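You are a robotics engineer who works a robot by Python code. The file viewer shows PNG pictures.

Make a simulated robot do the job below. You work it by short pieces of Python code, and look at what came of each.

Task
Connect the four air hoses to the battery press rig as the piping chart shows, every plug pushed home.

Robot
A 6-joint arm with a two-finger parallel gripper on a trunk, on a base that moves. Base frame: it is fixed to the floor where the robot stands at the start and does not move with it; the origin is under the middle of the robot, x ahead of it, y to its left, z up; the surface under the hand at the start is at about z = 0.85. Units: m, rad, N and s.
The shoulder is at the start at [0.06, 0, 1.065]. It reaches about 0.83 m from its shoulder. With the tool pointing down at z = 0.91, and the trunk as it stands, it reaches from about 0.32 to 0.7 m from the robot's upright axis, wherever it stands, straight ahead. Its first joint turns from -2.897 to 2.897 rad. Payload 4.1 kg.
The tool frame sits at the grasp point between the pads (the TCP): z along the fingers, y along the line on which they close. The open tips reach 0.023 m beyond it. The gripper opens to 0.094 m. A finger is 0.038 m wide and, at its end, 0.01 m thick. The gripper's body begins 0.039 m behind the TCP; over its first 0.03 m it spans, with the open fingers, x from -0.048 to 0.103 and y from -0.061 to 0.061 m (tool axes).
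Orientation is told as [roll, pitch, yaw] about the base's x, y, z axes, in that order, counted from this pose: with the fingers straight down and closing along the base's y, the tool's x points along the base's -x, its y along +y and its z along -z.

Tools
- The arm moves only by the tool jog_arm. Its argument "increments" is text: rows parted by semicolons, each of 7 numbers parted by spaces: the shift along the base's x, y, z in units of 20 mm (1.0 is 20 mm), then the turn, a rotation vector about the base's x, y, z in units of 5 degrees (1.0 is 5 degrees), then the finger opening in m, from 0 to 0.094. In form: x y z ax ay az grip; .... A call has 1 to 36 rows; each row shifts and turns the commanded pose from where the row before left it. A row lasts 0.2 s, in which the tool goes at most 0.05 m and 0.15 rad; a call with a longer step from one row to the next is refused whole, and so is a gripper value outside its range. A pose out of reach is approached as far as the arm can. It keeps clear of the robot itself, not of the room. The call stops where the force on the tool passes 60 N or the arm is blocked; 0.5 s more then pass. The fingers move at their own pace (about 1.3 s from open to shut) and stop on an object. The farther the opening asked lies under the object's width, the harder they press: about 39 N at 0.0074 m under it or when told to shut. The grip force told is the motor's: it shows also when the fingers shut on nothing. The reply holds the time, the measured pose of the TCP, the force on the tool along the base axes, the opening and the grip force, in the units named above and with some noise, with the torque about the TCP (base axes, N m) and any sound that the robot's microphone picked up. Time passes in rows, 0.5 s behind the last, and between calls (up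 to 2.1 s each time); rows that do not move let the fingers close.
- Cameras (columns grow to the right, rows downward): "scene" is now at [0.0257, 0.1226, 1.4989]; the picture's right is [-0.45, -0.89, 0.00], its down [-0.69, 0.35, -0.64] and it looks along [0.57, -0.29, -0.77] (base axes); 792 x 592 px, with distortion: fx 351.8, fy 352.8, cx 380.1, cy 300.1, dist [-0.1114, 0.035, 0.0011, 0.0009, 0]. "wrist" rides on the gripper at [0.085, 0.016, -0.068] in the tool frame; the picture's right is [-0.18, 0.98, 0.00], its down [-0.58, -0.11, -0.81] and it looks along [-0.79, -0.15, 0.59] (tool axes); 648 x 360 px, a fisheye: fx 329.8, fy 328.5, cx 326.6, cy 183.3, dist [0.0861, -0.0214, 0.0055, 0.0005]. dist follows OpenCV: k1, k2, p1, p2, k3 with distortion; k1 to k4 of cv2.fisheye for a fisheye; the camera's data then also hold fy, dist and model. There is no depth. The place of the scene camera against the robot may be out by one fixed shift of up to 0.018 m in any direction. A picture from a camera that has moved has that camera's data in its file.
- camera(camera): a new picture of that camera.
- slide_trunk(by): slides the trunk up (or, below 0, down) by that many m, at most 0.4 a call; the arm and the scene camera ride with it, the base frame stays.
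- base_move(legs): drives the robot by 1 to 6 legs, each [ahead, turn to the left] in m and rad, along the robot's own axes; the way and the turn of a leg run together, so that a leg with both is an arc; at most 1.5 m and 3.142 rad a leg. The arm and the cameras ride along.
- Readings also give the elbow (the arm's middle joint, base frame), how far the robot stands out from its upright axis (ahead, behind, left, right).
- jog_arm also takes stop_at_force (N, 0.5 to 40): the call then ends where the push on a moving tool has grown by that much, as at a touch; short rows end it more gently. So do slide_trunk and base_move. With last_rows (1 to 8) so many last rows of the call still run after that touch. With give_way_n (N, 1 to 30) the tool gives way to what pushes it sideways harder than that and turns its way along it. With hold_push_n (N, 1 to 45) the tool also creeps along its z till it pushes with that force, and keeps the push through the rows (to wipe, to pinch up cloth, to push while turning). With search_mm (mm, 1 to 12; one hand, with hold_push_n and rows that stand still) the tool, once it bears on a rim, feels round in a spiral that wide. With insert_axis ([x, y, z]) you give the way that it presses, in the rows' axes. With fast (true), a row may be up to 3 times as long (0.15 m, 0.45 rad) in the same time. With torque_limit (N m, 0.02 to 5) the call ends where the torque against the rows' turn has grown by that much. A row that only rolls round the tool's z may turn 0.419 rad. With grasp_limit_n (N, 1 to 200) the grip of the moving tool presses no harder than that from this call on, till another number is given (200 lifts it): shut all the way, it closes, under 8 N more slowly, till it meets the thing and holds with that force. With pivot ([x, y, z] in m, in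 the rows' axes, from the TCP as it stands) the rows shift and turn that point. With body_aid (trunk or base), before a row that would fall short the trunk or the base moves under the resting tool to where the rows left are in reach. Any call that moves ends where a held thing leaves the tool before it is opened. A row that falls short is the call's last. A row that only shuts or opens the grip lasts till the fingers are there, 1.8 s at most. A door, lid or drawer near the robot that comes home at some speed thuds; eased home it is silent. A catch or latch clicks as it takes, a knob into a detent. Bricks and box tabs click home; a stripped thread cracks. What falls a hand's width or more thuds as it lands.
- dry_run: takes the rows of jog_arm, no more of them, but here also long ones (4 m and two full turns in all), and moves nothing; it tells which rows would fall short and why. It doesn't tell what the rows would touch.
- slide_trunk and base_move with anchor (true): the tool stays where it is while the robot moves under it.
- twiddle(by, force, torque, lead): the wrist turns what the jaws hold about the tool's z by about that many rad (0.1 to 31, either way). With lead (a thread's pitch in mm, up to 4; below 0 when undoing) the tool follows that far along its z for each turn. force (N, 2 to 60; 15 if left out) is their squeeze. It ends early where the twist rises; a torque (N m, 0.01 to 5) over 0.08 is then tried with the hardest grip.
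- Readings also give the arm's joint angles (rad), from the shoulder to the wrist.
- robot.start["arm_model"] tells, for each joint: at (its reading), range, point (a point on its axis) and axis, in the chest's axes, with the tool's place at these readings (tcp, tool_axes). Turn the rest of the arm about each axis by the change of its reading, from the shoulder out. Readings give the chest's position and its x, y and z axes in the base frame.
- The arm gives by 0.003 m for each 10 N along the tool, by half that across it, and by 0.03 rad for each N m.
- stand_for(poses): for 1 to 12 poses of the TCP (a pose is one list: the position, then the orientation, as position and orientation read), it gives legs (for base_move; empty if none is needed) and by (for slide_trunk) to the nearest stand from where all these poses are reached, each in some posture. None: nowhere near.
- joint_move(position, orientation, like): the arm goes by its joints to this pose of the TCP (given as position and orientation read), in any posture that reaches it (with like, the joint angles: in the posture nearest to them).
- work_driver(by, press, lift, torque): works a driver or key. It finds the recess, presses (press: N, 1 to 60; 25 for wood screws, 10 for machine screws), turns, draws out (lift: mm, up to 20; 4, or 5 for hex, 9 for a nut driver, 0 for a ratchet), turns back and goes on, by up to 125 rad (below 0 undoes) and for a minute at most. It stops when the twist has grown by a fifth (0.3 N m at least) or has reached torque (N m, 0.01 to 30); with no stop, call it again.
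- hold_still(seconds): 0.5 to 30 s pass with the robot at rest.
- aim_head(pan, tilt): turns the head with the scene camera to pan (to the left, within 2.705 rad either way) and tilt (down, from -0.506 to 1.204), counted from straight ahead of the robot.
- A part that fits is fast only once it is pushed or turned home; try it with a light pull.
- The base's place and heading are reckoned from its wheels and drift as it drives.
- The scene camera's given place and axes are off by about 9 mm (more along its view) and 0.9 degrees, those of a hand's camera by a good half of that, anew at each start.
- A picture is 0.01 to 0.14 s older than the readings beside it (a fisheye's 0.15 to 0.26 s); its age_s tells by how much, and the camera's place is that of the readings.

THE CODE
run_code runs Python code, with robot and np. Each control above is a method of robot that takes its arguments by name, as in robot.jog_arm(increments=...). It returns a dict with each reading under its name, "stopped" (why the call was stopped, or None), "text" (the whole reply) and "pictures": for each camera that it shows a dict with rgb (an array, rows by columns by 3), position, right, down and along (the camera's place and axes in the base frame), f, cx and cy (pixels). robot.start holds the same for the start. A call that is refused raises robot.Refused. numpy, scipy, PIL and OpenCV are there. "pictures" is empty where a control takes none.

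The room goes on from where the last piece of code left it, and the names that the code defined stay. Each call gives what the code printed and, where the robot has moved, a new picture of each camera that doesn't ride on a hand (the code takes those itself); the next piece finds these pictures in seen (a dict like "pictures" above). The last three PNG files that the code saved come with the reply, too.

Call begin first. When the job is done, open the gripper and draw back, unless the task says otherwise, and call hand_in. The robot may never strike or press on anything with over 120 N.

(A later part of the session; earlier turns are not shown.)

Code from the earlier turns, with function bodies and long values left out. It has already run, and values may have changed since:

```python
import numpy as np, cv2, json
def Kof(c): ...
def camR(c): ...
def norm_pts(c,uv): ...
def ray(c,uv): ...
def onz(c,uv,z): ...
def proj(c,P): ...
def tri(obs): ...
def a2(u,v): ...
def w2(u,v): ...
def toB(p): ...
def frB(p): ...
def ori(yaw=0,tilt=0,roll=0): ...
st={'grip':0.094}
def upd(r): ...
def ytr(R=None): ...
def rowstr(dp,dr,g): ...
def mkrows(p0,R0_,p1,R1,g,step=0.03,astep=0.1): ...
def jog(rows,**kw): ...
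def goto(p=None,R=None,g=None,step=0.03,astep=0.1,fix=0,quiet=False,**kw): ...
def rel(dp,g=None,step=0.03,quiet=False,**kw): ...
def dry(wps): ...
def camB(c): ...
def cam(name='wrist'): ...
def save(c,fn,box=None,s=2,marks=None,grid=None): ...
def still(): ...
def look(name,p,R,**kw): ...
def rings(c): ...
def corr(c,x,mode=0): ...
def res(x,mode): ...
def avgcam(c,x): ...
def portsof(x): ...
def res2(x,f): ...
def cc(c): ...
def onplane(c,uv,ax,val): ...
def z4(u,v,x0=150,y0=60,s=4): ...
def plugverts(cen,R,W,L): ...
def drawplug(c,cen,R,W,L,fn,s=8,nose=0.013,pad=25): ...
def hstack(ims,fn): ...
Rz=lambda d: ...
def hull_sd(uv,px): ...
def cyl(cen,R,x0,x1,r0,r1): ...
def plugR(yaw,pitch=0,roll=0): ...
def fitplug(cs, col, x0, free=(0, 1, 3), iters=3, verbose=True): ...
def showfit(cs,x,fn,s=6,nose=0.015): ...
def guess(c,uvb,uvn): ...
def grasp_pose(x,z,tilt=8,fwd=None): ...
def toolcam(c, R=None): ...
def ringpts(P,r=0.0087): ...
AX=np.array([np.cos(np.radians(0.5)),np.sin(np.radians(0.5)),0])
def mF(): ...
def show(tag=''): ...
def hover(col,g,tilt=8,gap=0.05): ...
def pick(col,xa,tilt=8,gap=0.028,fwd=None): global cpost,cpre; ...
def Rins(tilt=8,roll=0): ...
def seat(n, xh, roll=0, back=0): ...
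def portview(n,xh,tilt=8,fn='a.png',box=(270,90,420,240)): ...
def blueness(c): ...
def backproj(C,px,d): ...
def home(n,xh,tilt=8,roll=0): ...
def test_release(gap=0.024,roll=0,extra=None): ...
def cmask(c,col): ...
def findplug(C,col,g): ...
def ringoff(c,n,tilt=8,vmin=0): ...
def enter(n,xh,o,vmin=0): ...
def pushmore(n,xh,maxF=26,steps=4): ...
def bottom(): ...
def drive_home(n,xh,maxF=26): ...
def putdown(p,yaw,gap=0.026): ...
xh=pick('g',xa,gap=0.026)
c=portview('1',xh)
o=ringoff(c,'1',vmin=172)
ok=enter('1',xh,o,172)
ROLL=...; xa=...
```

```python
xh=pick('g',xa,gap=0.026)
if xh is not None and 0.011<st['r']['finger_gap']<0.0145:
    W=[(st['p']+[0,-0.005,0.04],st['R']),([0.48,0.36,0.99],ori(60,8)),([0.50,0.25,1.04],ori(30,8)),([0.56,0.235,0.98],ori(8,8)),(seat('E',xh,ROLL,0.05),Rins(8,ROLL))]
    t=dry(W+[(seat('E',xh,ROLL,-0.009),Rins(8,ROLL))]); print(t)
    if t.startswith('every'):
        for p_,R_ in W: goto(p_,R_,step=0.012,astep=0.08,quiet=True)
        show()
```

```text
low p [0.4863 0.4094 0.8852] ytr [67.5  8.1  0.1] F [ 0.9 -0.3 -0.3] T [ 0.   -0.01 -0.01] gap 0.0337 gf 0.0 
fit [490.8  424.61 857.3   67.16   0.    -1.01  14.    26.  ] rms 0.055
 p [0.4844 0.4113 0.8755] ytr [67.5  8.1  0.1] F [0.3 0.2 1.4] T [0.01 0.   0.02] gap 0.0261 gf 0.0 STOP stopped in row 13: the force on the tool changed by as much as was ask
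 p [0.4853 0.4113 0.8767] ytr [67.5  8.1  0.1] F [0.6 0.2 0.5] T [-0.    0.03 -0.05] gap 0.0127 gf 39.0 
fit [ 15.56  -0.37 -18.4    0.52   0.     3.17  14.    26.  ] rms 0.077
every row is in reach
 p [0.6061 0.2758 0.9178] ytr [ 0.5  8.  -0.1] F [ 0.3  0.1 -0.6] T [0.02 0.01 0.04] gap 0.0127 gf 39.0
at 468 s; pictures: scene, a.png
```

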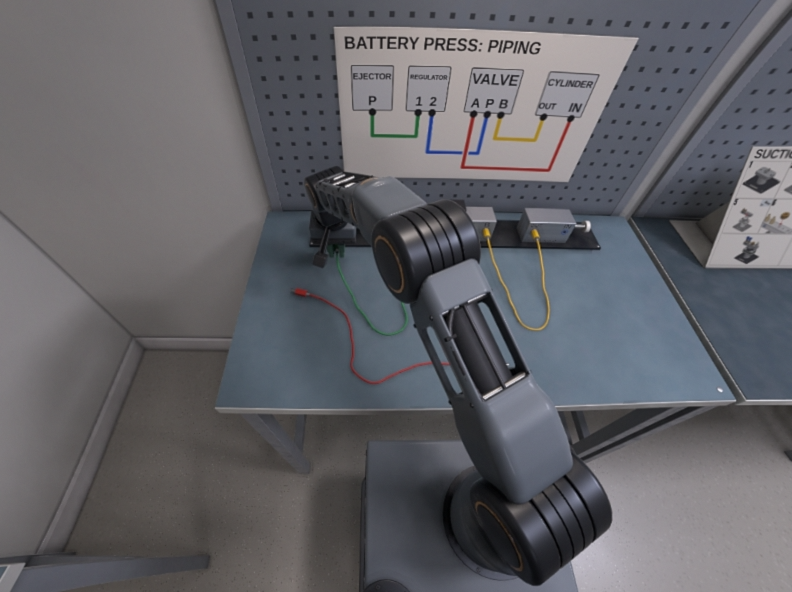

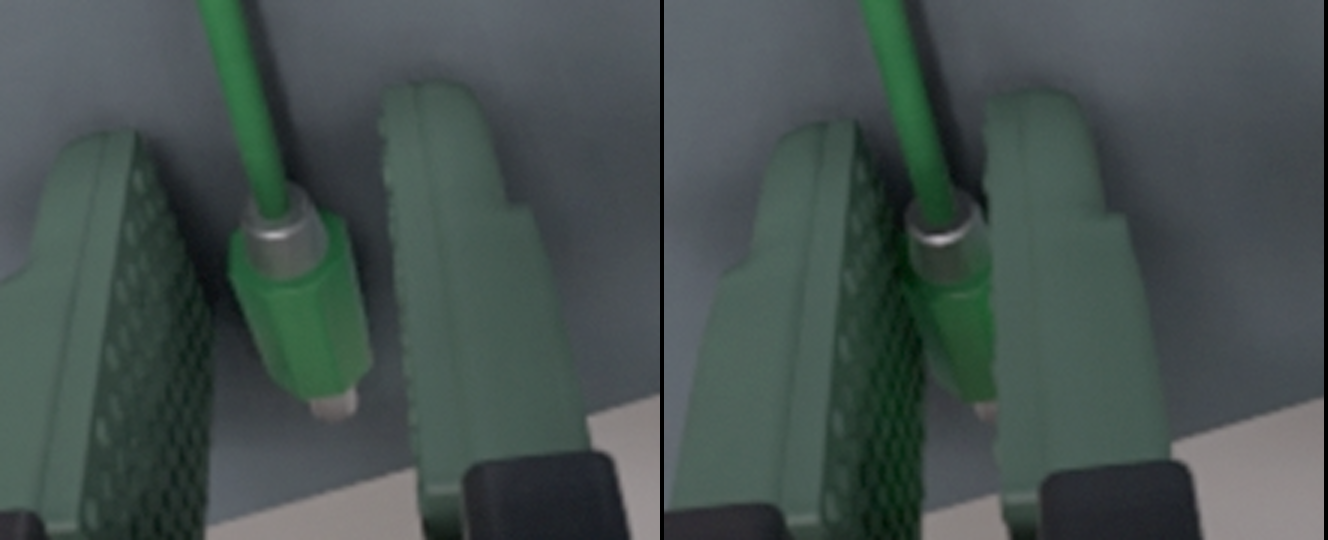

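```python
goto(seat('E',xh,ROLL,0.022),Rins(8,ROLL),step=0.005,stop_at_force=5); still(); show()
c=portview('E',xh); o=ringoff(c,'E',vmin=174); save(c,'b.png')
```

```text
p [0.6332 0.2733 0.9194] ytr [0.5 8.  0. ] F [-0.9 -0.8  0.2] T [ 0.01  0.01 -0.02] gap 0.0127 gf 39.1 
 p [0.6327 0.276  0.9195] ytr [ 0.5  8.  -0.1] F [-0.1  0.2 -1.2] T [ 0.03 -0.01 -0.02] gap 0.0127 gf 38.6 
model ring vs expected ring centre px [344.3598 178.5842] [344.26  181.126]
ring offset mm (hand y,z) [ 0.85 -0.83] n 114 d 0.0501 kinematic [22.  -1.1 -1.9]
at 470 s; pictures: scene, a.png, b.png
```

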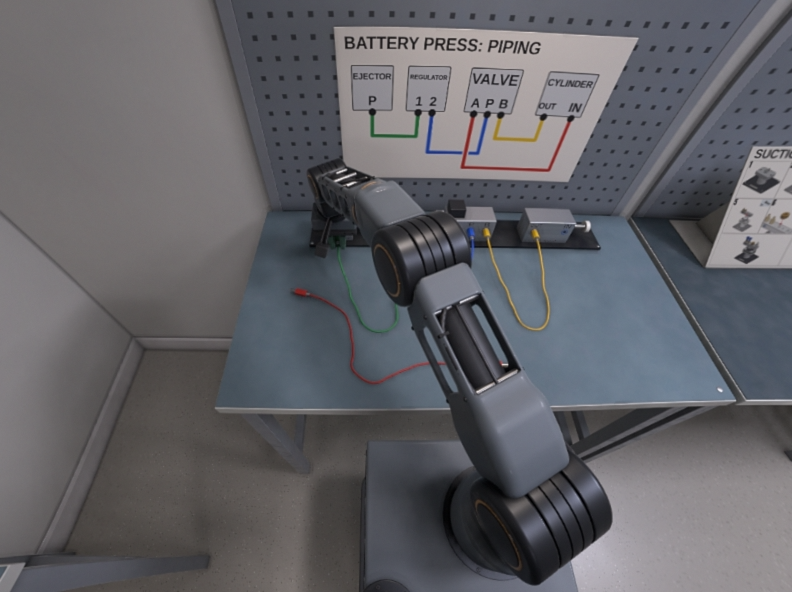

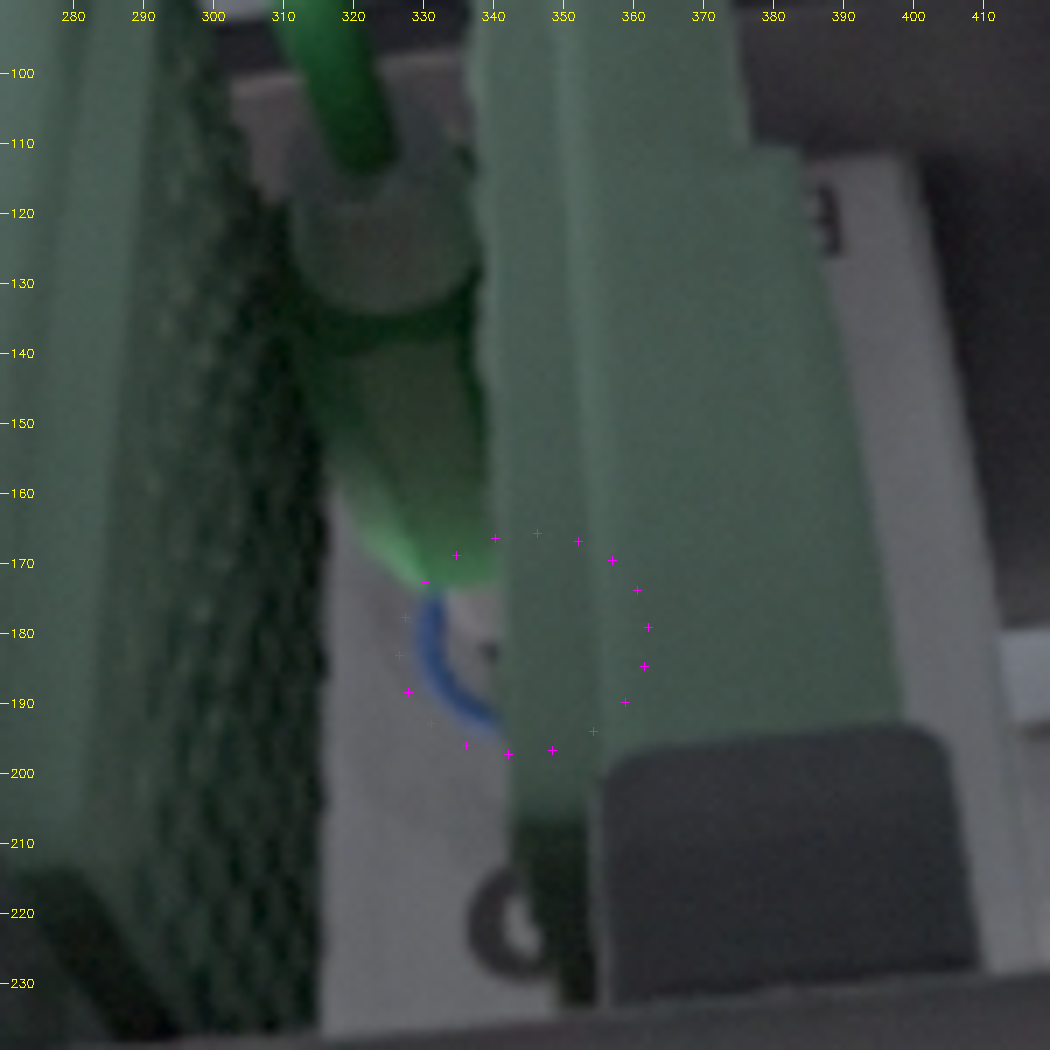

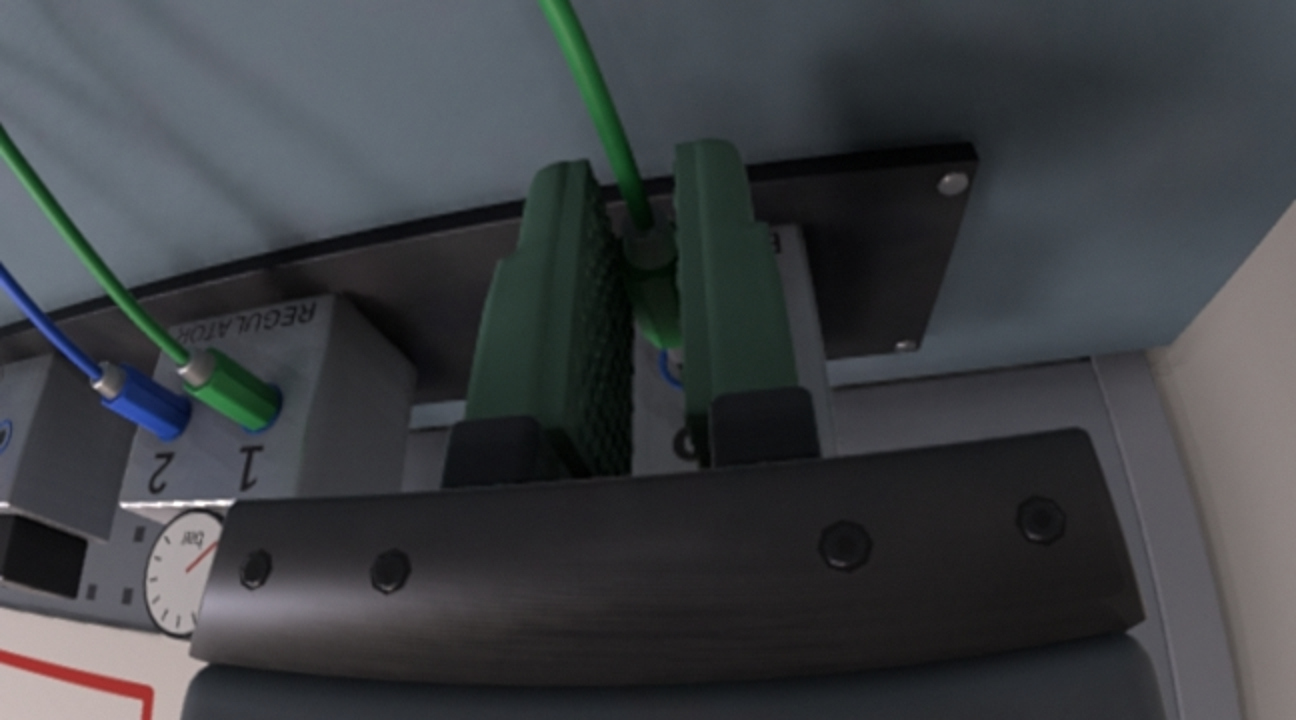

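```python
xh[0]=16.2
ok=enter('E',xh,o,175); print(ok)
if ok: snap=drive_home('E',xh); print('snap',snap)
```

```text
model ring vs expected ring centre px [345.794 178.482] [343.4052 178.1746]
ring offset mm (hand y,z) [0.97 1.05] n 118 d 0.047 kinematic [18.2  0.8  0.1]
 p [0.6398 0.2767 0.9186] ytr [ 0.5  8.  -0.1] F [ 0.   0.  -0.2] T [-0.    0.03  0.  ] gap 0.0127 gf 38.7 STOP stopped in row 9: the force on the tool changed by as much as was aske
F [-0.656  -0.3301 -0.1   ] left 0.014204838226479178
model ring vs expected ring centre px [338.9325 172.1874] [342.2284 174.1161]
False
at 474 s; pictures: scene, a.png
```

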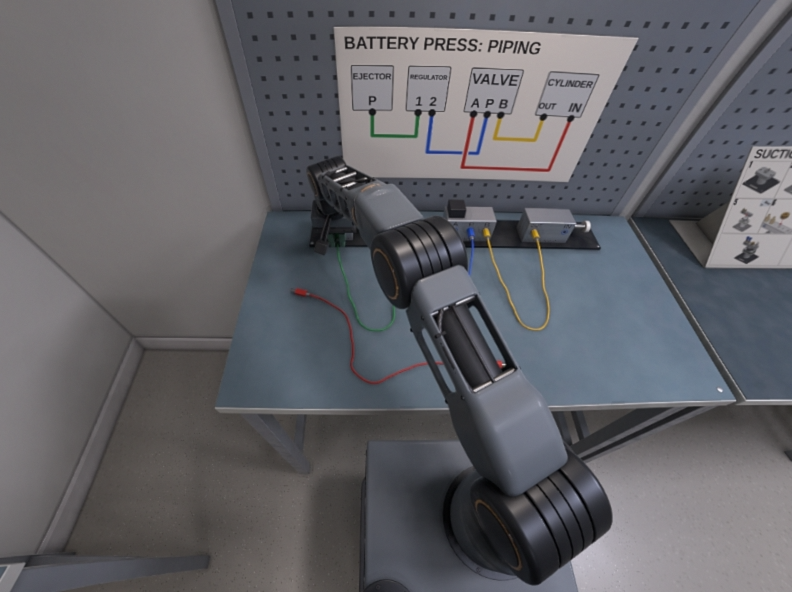

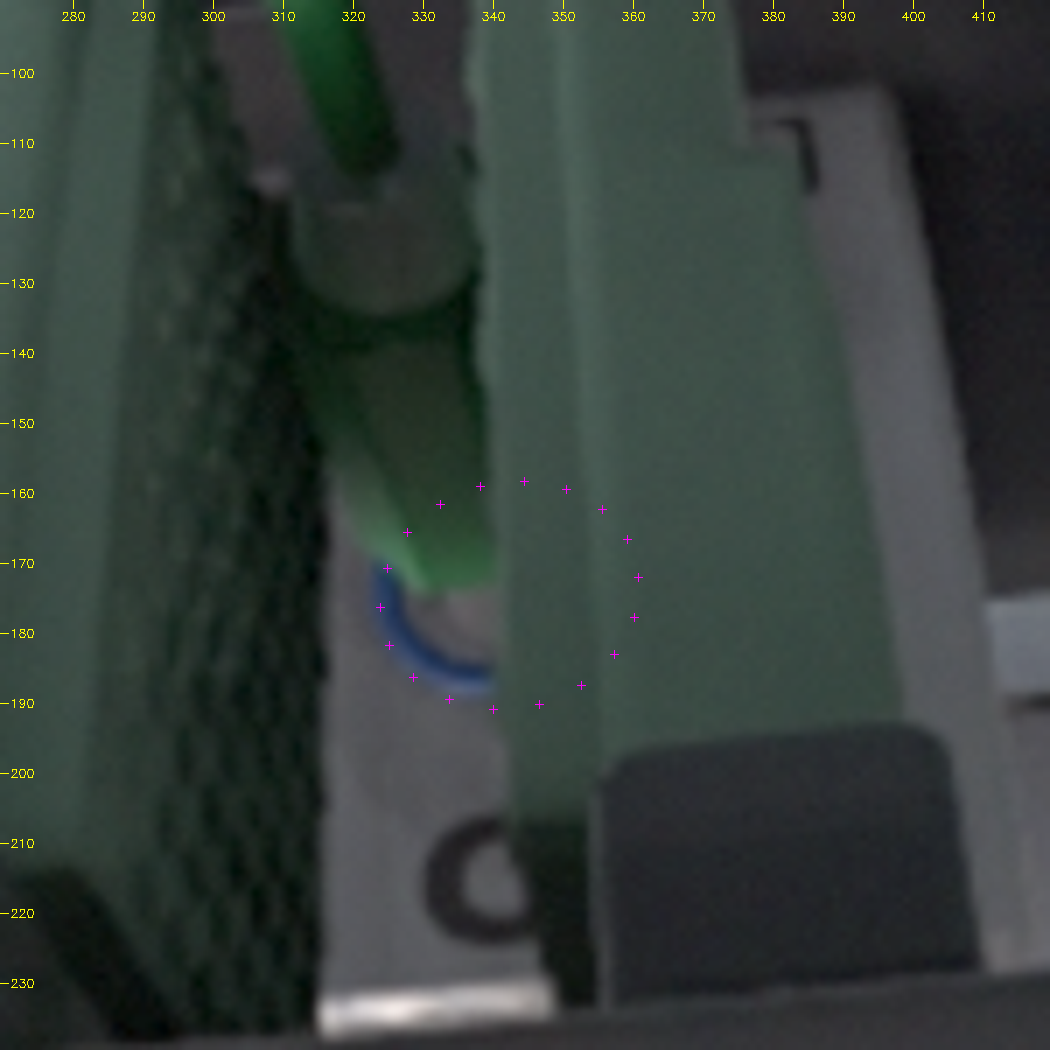

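```python
c=cam(); o=ringoff(c,'E',vmin=172)
rel(-AX*0.002+o+[0,0,-0.0002],quiet=True); still(); c=cam(); o=ringoff(c,'E',vmin=172)
r=rel(AX*0.011,step=0.0008,stop_at_force=5); F=mF(); left=(seat('E',xh,ROLL)-st['p'])@AX; print(F,left)
c=portview('E',xh)
```

```text
ring offset mm (hand y,z) [-0.78 -1.05] n 127 d 0.043 kinematic [14.2 -1.8 -1. ]
ring offset mm (hand y,z) [-0.85  0.19] n 136 d 0.0434 kinematic [14.7 -1.6 -0.3]
 p [0.6454 0.2754 0.9157] ytr [0.5 7.6 0. ] F [0.2 1.4 0.9] T [ 0.02 -0.02  0.06] gap 0.0127 gf 38.7 STOP stopped in row 13: the force on the tool changed by as much as was ask
[ 0.5014  1.5745 -0.09  ] 0.008951177038554999
model ring vs expected ring centre px [338.6729 171.2664] [340.6142 168.5575]
at 479 s; pictures: scene, a.png
```

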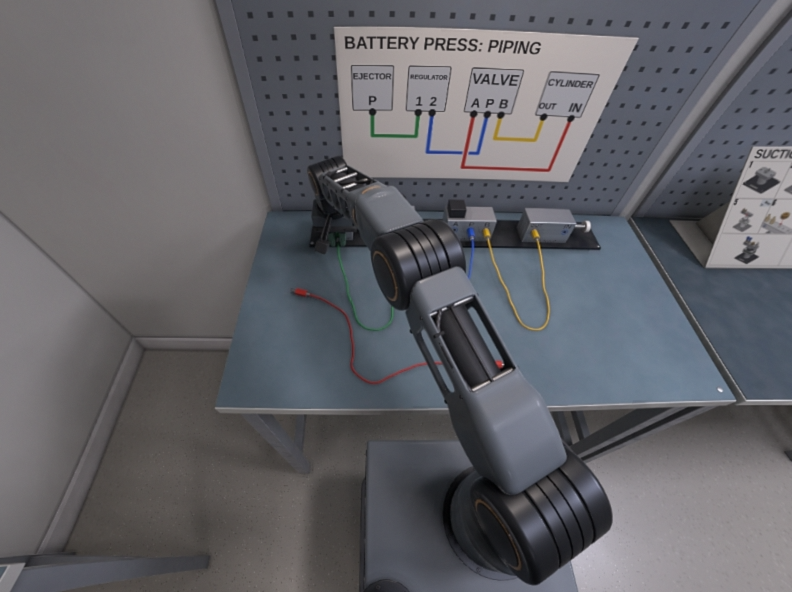

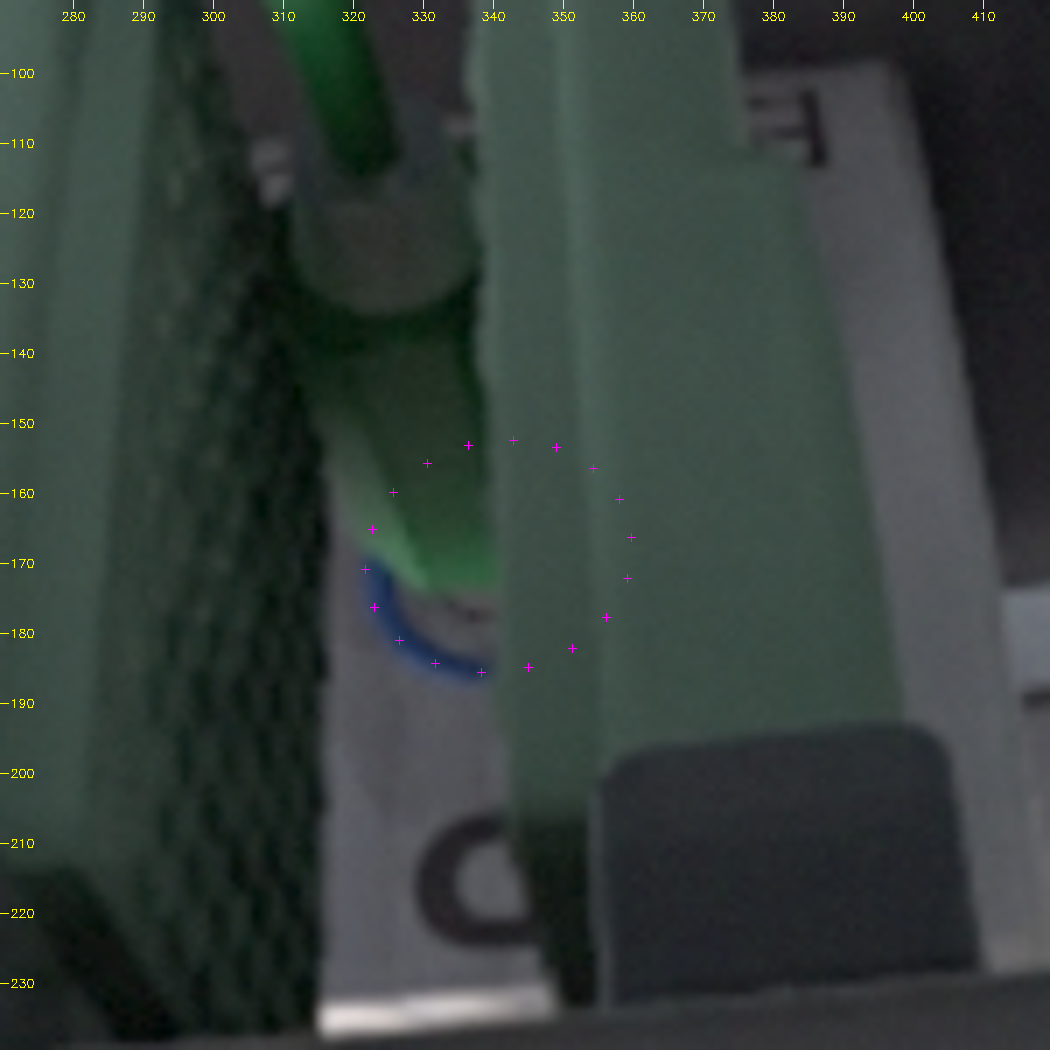

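```python
snap=drive_home('E',xh); print('snap',snap)
```

```text
p [0.6516 0.2754 0.9164] ytr [ 0.3  7.2 -0.1] F [-15.8   1.8  -1.1] T [-0.01  0.29  0.05] gap 0.0127 gf 39.2 
F [-15.3697   0.7458  -0.74  ] left 0.0023043433119390635
F [-12.0106   1.4117  -0.68  ] left -0.0009 T [0.04 0.21 0.04] SNAP
F [-14.2853   0.4139  -1.03  ] left -0.0007 T [-0.    0.27  0.01] 
F [-21.732  -2.513  -0.19 ] left -0.0008 T [-0.04  0.31 -0.07] 
model ring vs expected ring centre px [334.2251 158.6646] [337.3435 157.3241]
snap True
at 487 s; pictures: scene, a.png
```

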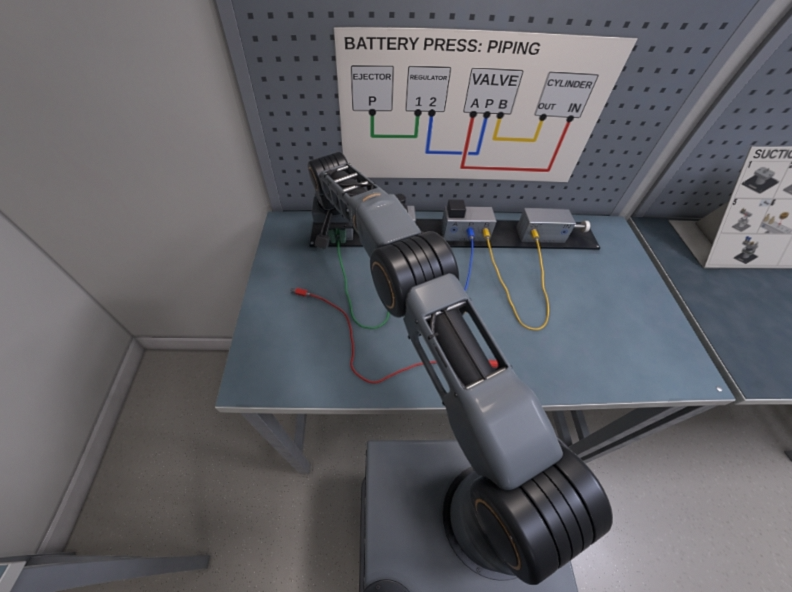

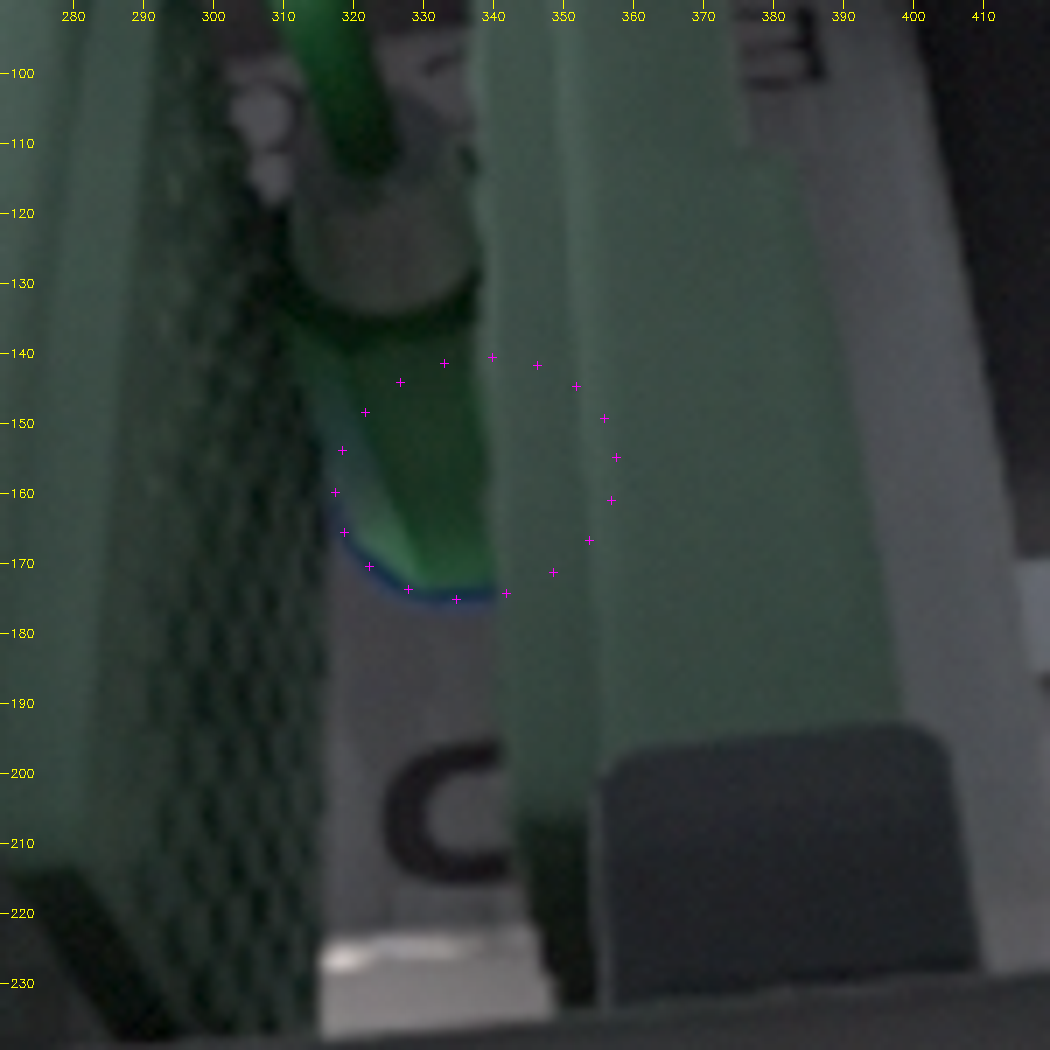

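```python
if test_release():
    g=np.array([514,357,857.3,76,0,0,14,26.])
    goto(*grasp_pose(g,0.96),quiet=True,g=0.05)
    xa=hover('r',g)
    xt=np.array([15.,0,0])
    for n,ti in (('A',8),('IN',8),('IN',12)):
        print(n,ti,dry([([0.5,0.0,1.0],ori(0,8)),(seat(n,xt,0,0.05),Rins(ti,0)),(seat(n,xt,0,-0.009),Rins(ti,0))]))
```

```text
pull [ 2.9777  3.4053 -1.56  ] moved [-0.0003 -0.0003 -0.0007]
eased [-0.0721  2.2251 -1.9   ]
 p [0.6556 0.2759 0.9182] ytr [ 0.2  8.  -0.1] F [-1.1  0.2 -0.9] T [ 0.01 -0.01  0.02] gap 0.024 gf 0.0 
 p [0.6253 0.2747 0.961 ] ytr [ 0.3  8.  -0.1] F [ 0.   0.  -0.2] T [-0.01  0.02  0.01] gap 0.024 gf 0.1 
hv p [0.5099 0.3374 0.9188] ytr [76.   8.1  0.4] F [0.5 0.6 0.2] T [-0.01 -0.01 -0.03] gap 0.0499 gf 0.2 
fit [515.59 355.94 857.3   73.9    0.     7.63  14.    26.  ] rms 0.061
A 8 every row is in reach
IN 8 would fall short: row 3 (row 3: the arm is stretched; short by 0.012 m and 0.0 rad; no clear posture reaches the last pose from here; it does with the base 0.1 m ahead and 0.0 to the left; it does with the tool turned by [-0.175, -0.489, 0.0] rad about the base axes; with body_aid the robot looks for a place from which the rows are in reach)
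IN 12 every row is in reach
at 502 s; pictures: scene, b.png, a.png
```

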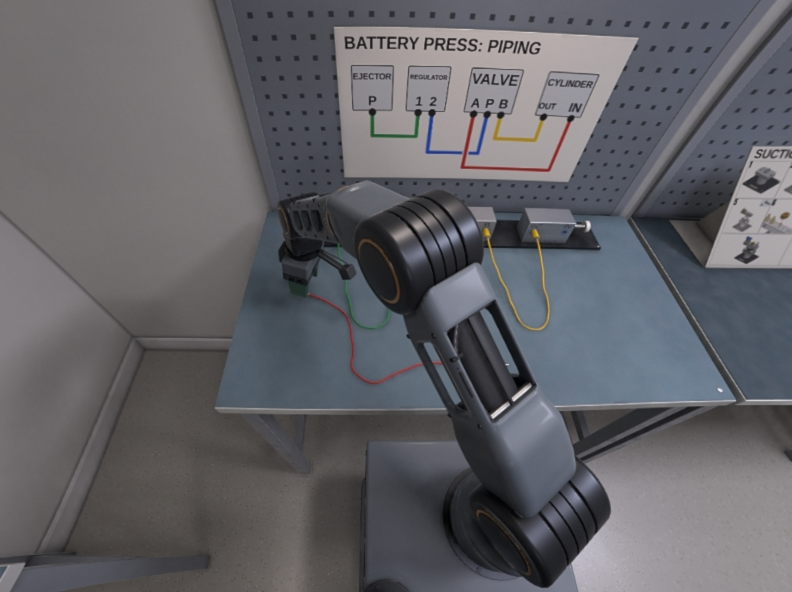

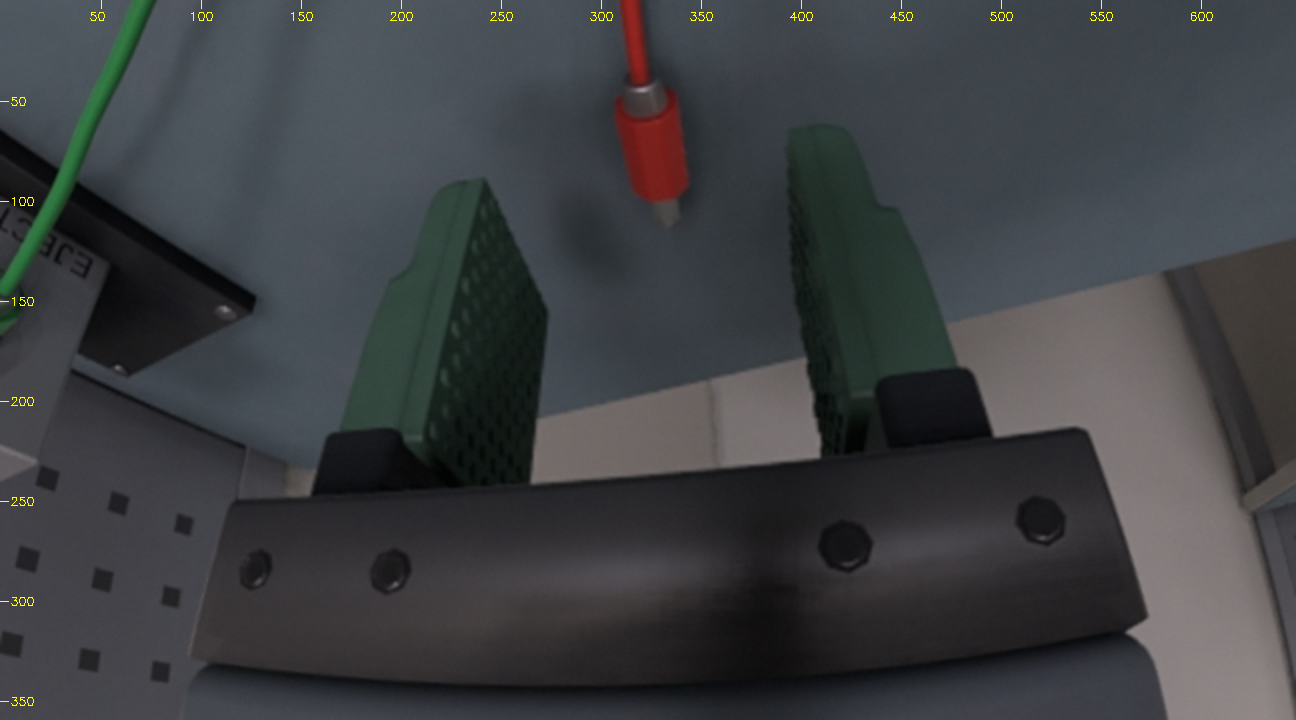

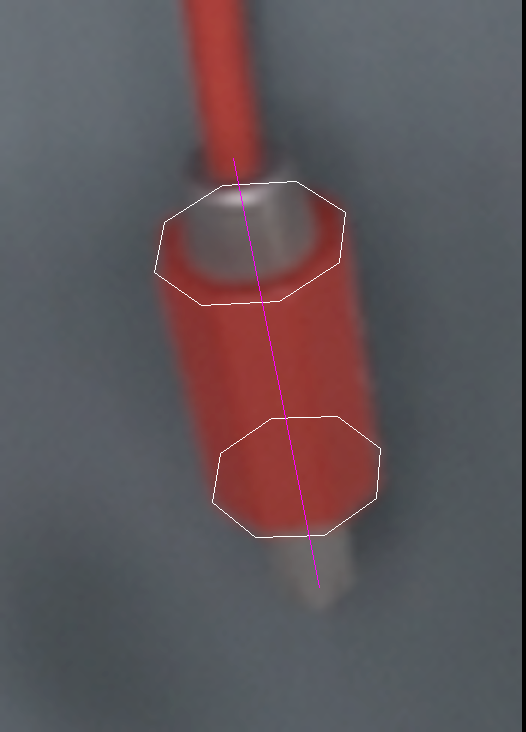

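```python
ROLL=0
xh=pick('r',xa)
if xh is not None and 0.011<st['r']['finger_gap']<0.0145:
    W=[(st['p']+[0,-0.005,0.04],st['R']),([0.48,0.28,1.0],ori(55,8)),([0.46,0.14,1.04],ori(20,8)),([0.49,0.0,1.02],ori(-5,8)),([0.56,-0.01,0.95],ori(0,8)),(seat('A',xh,ROLL,0.055),Rins(8,ROLL))]
    t=dry(W+[(seat('A',xh,ROLL,-0.009),Rins(8,ROLL))]); print(t)
    if t.startswith('every'):
        for p_,R_ in W: goto(p_,R_,step=0.012,astep=0.08,quiet=True)
        show()
```

```text
low p [0.5131 0.3415 0.8892] ytr [74.   7.8 -0.2] F [-0.3 -0.3  0.6] T [-0.01 -0.    0.  ] gap 0.0337 gf 0.0 
fit [516.15 356.17 857.3   73.62   0.     6.32  14.    26.  ] rms 0.074
 p [0.5095 0.3418 0.8762] ytr [73.9  8.2  0.5] F [-0.3 -0.   0.8] T [-0.02  0.   -0.02] gap 0.028 gf 0.1 STOP stopped in row 11: the force on the tool changed by as much as was ask
 p [0.5099 0.3411 0.8759] ytr [73.9  8.2  0.5] F [ 0.6 -0.2  0.6] T [ 0.02 -0.    0.02] gap 0.0127 gf 38.9 
fit [ 15.05  -1.82 -18.4   -0.08   0.     3.57  14.    26.  ] rms 0.087
every row is in reach
 p [ 0.6022 -0.0129  0.9181] ytr [0.5 8.  0.2] F [-0.2 -0.4 -0.3] T [ 0.01 -0.01  0.01] gap 0.0127 gf 38.5
at 523 s; pictures: scene, a.png
```

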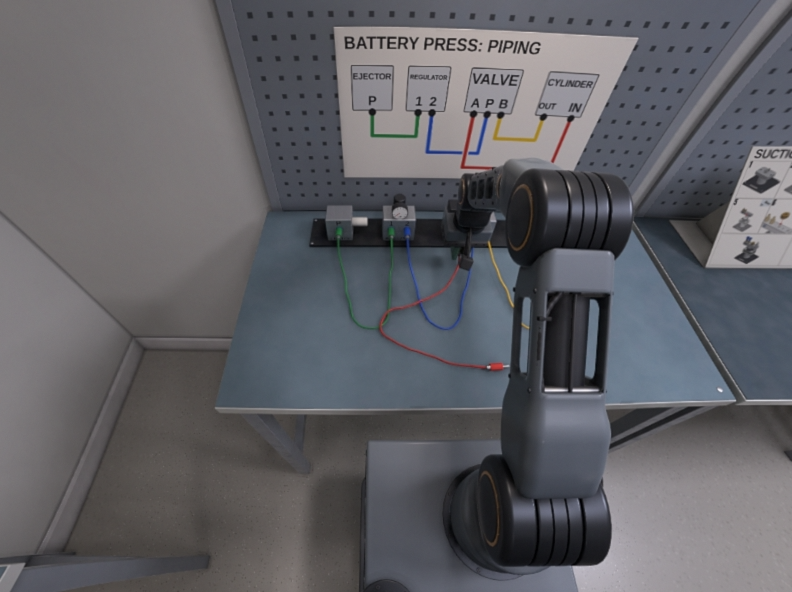

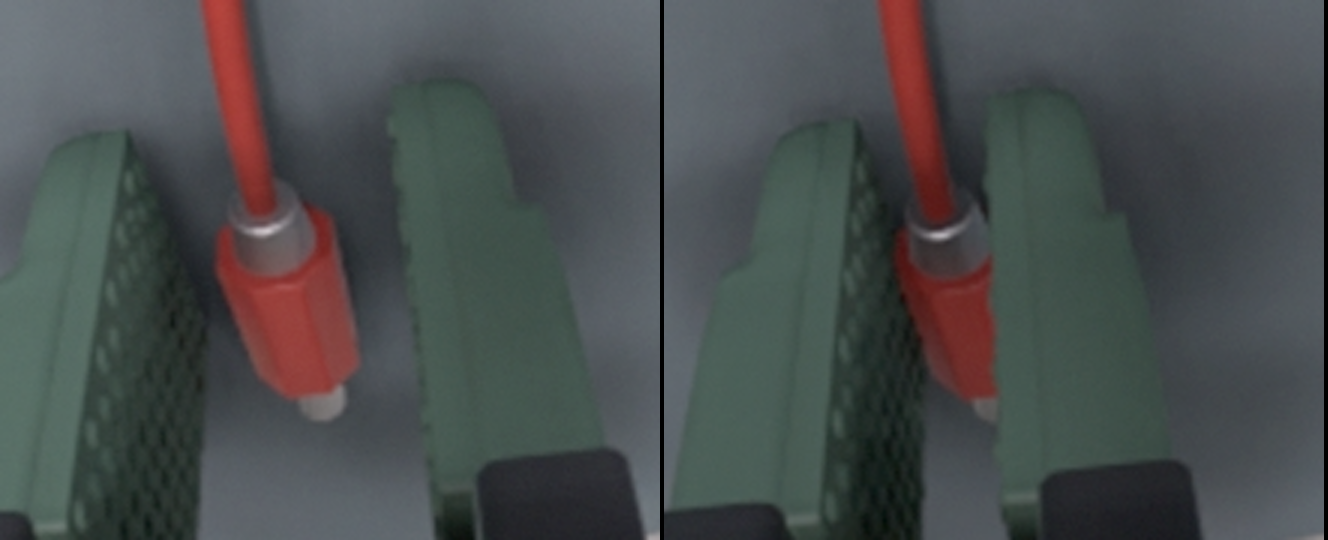

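```python
xh[0]=15.3
goto(seat('A',xh,ROLL,0.022),Rins(8,ROLL),step=0.005,stop_at_force=5); still(); show()
c=portview('A',xh,fn='c.png'); o=ringoff(c,'A',vmin=173); save(c,'b.png')
if np.abs(o).max()<0.003:
    ok=enter('A',xh,o,173); print(ok)
```

```text
p [ 0.6356 -0.0173  0.917 ] ytr [ 0.6  7.9 -0.3] F [ 0.4 -0.3  0.2] T [-0.02 -0.03 -0.01] gap 0.0127 gf 39.2 
 p [ 0.6353 -0.0173  0.9172] ytr [ 0.6  8.  -0.3] F [-0.1 -0.6 -0.2] T [0.02 0.07 0.02] gap 0.0127 gf 39.0 
model ring vs expected ring centre px [349.5651 182.2297] [344.274  181.1745]
ring offset mm (hand y,z) [1.56 0.97] n 112 d 0.0502 kinematic [22.2  2.4  0.4]
model ring vs expected ring centre px [343.3567 179.9113] [343.7304 179.2973]
ring offset mm (hand y,z) [ 0.12 -0.51] n 114 d 0.0482 kinematic [20.3 -0.1  0.6]
 p [ 0.6478 -0.0153  0.9159] ytr [ 0.5  7.7 -0.3] F [-1.3 -0.2  0.8] T [-0.02 -0.01  0.  ] gap 0.0127 gf 38.5 STOP stopped in row 14: the force on the tool changed by as much as was ask
F [-0.7791  0.2003  0.1   ] left 0.009747305503019539
model ring vs expected ring centre px [339.89   170.7067] [340.5813 168.4442]
True
at 531 s; pictures: scene, c.png, b.png, a.png
```

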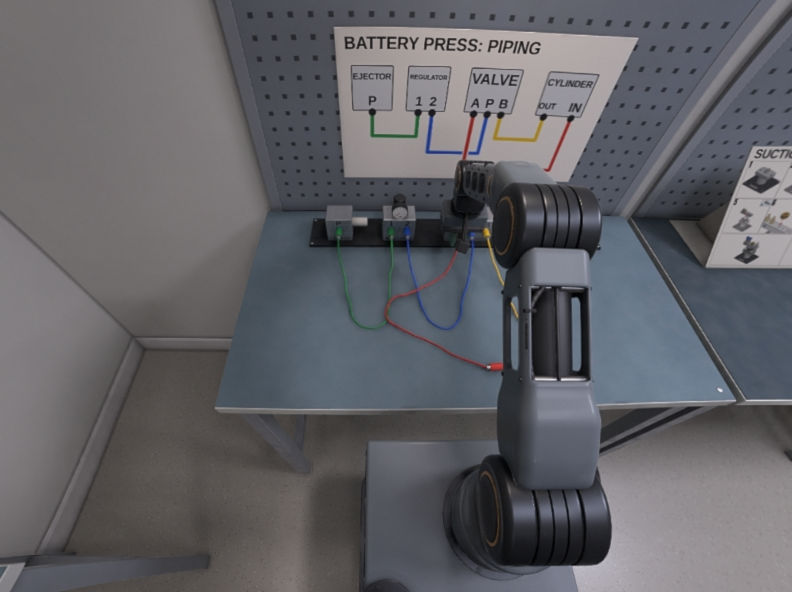

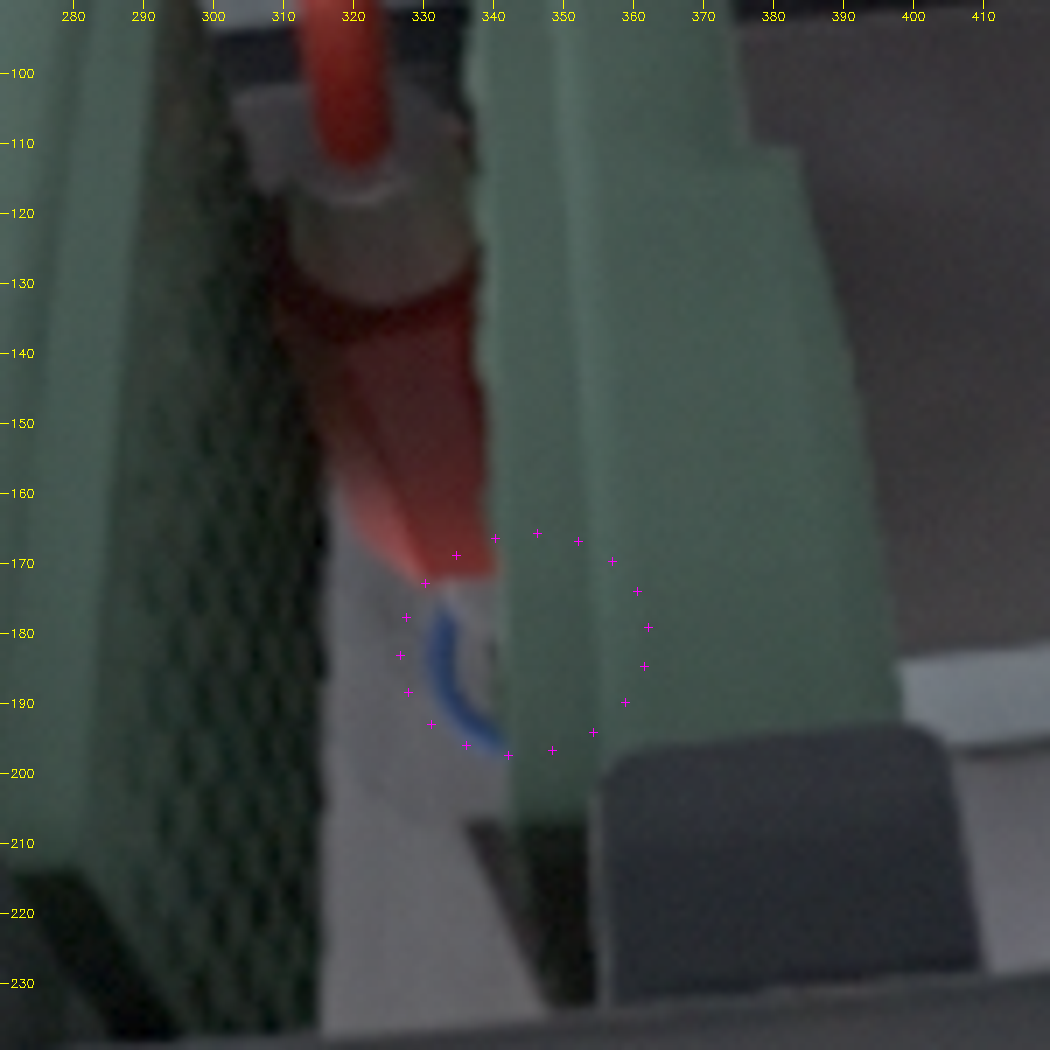

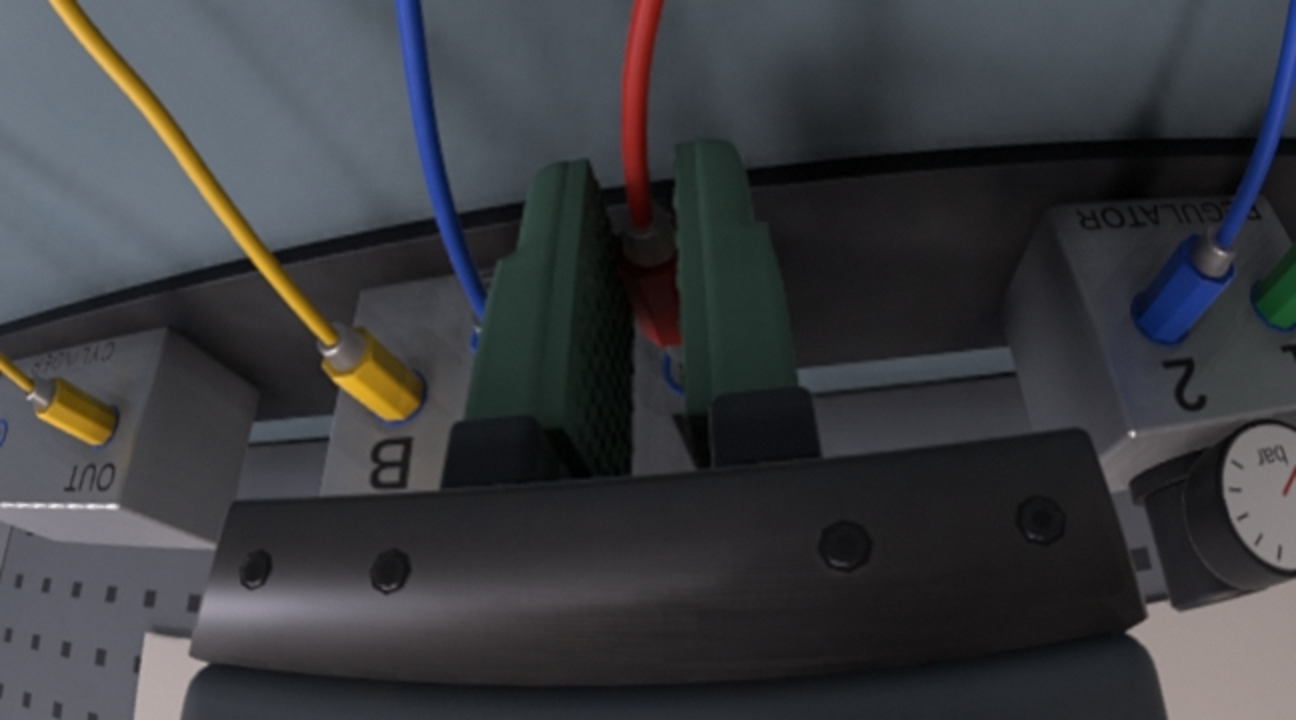

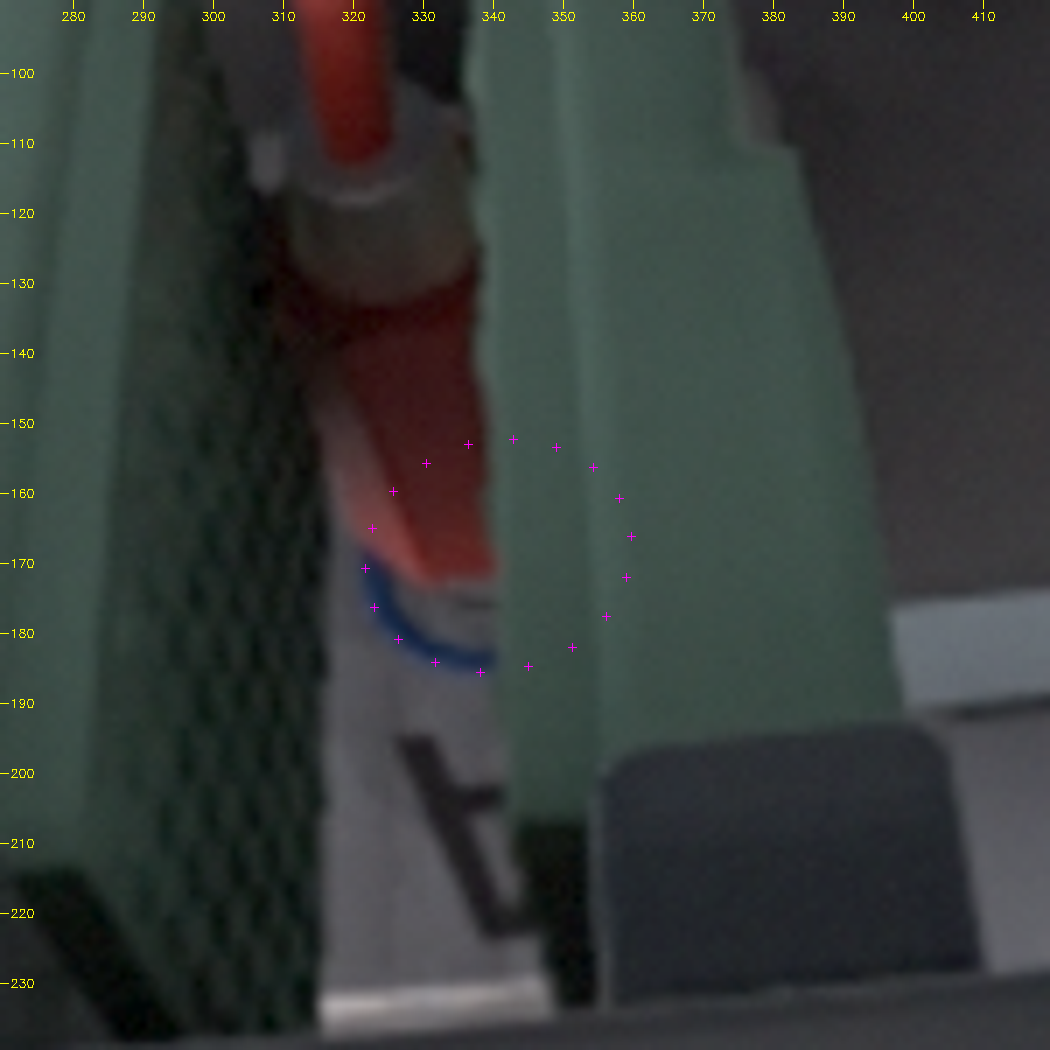

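```python
snap=drive_home('A',xh); print('snap',snap)
import shutil; shutil.copy('a.png','c.png')
if snap and test_release():
    goto([0.50,-0.02,0.99],ori(-40,8),quiet=True,g=0.05)
    S=cam('scene'); g=guess(S,(496,367),(509,366)); g[0]+=6; print(g)
    goto(*grasp_pose(g,0.96),quiet=True)
    xa=hover('r',g)
```

```text
p [ 0.6578 -0.0136  0.9177] ytr [ 0.5  7.2 -0.4] F [-12.4  -2.6   0.4] T [-0.06  0.16 -0.07] gap 0.0127 gf 39.3 
F [-11.7992  -1.4445   1.12  ] left -0.0003007513840927712
F [-12.039   -2.7186   0.65  ] left -0.0003 T [-0.01  0.17 -0.1 ] SNAP
F [-16.9881  -0.3807   1.3   ] left -0.0008 T [-0.03  0.19 -0.01] 
model ring vs expected ring centre px [337.7414 157.8433] [337.0123 156.1885]
snap True
pull [ 3.3893 -0.102  -2.06  ] moved [-0.0002  0.     -0.0006]
eased [ 0.1647 -0.184  -0.05  ]
 p [ 0.6582 -0.0146  0.917 ] ytr [ 0.5  7.7 -0.4] F [-0.3 -0.3 -1.5] T [ 0.02 -0.02 -0.01] gap 0.0236 gf 0.0 
 p [ 0.6267 -0.0144  0.9609] ytr [ 0.5  7.8 -0.4] F [-0.7 -0.5 -0.7] T [ 0.01  0.01 -0.01] gap 0.0236 gf 0.0 
[np.float64(328.9933802102494), np.float64(-62.44263006824971), 857.3, np.float64(-85.98632811836912), 0, 0, 14, 26]
hv p [ 0.3277 -0.041   0.917 ] ytr [-86.2   7.8   0. ] F [ 0.4 -0.8  0.3] T [ 0.01 -0.01  0.04] gap 0.0501 gf 0.1 
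fit [329.17 -62.97 857.3  -86.68   0.     3.99  14.    26.  ] rms 0.198
at 553 s; pictures: scene, c.png, b.png, a.png
```

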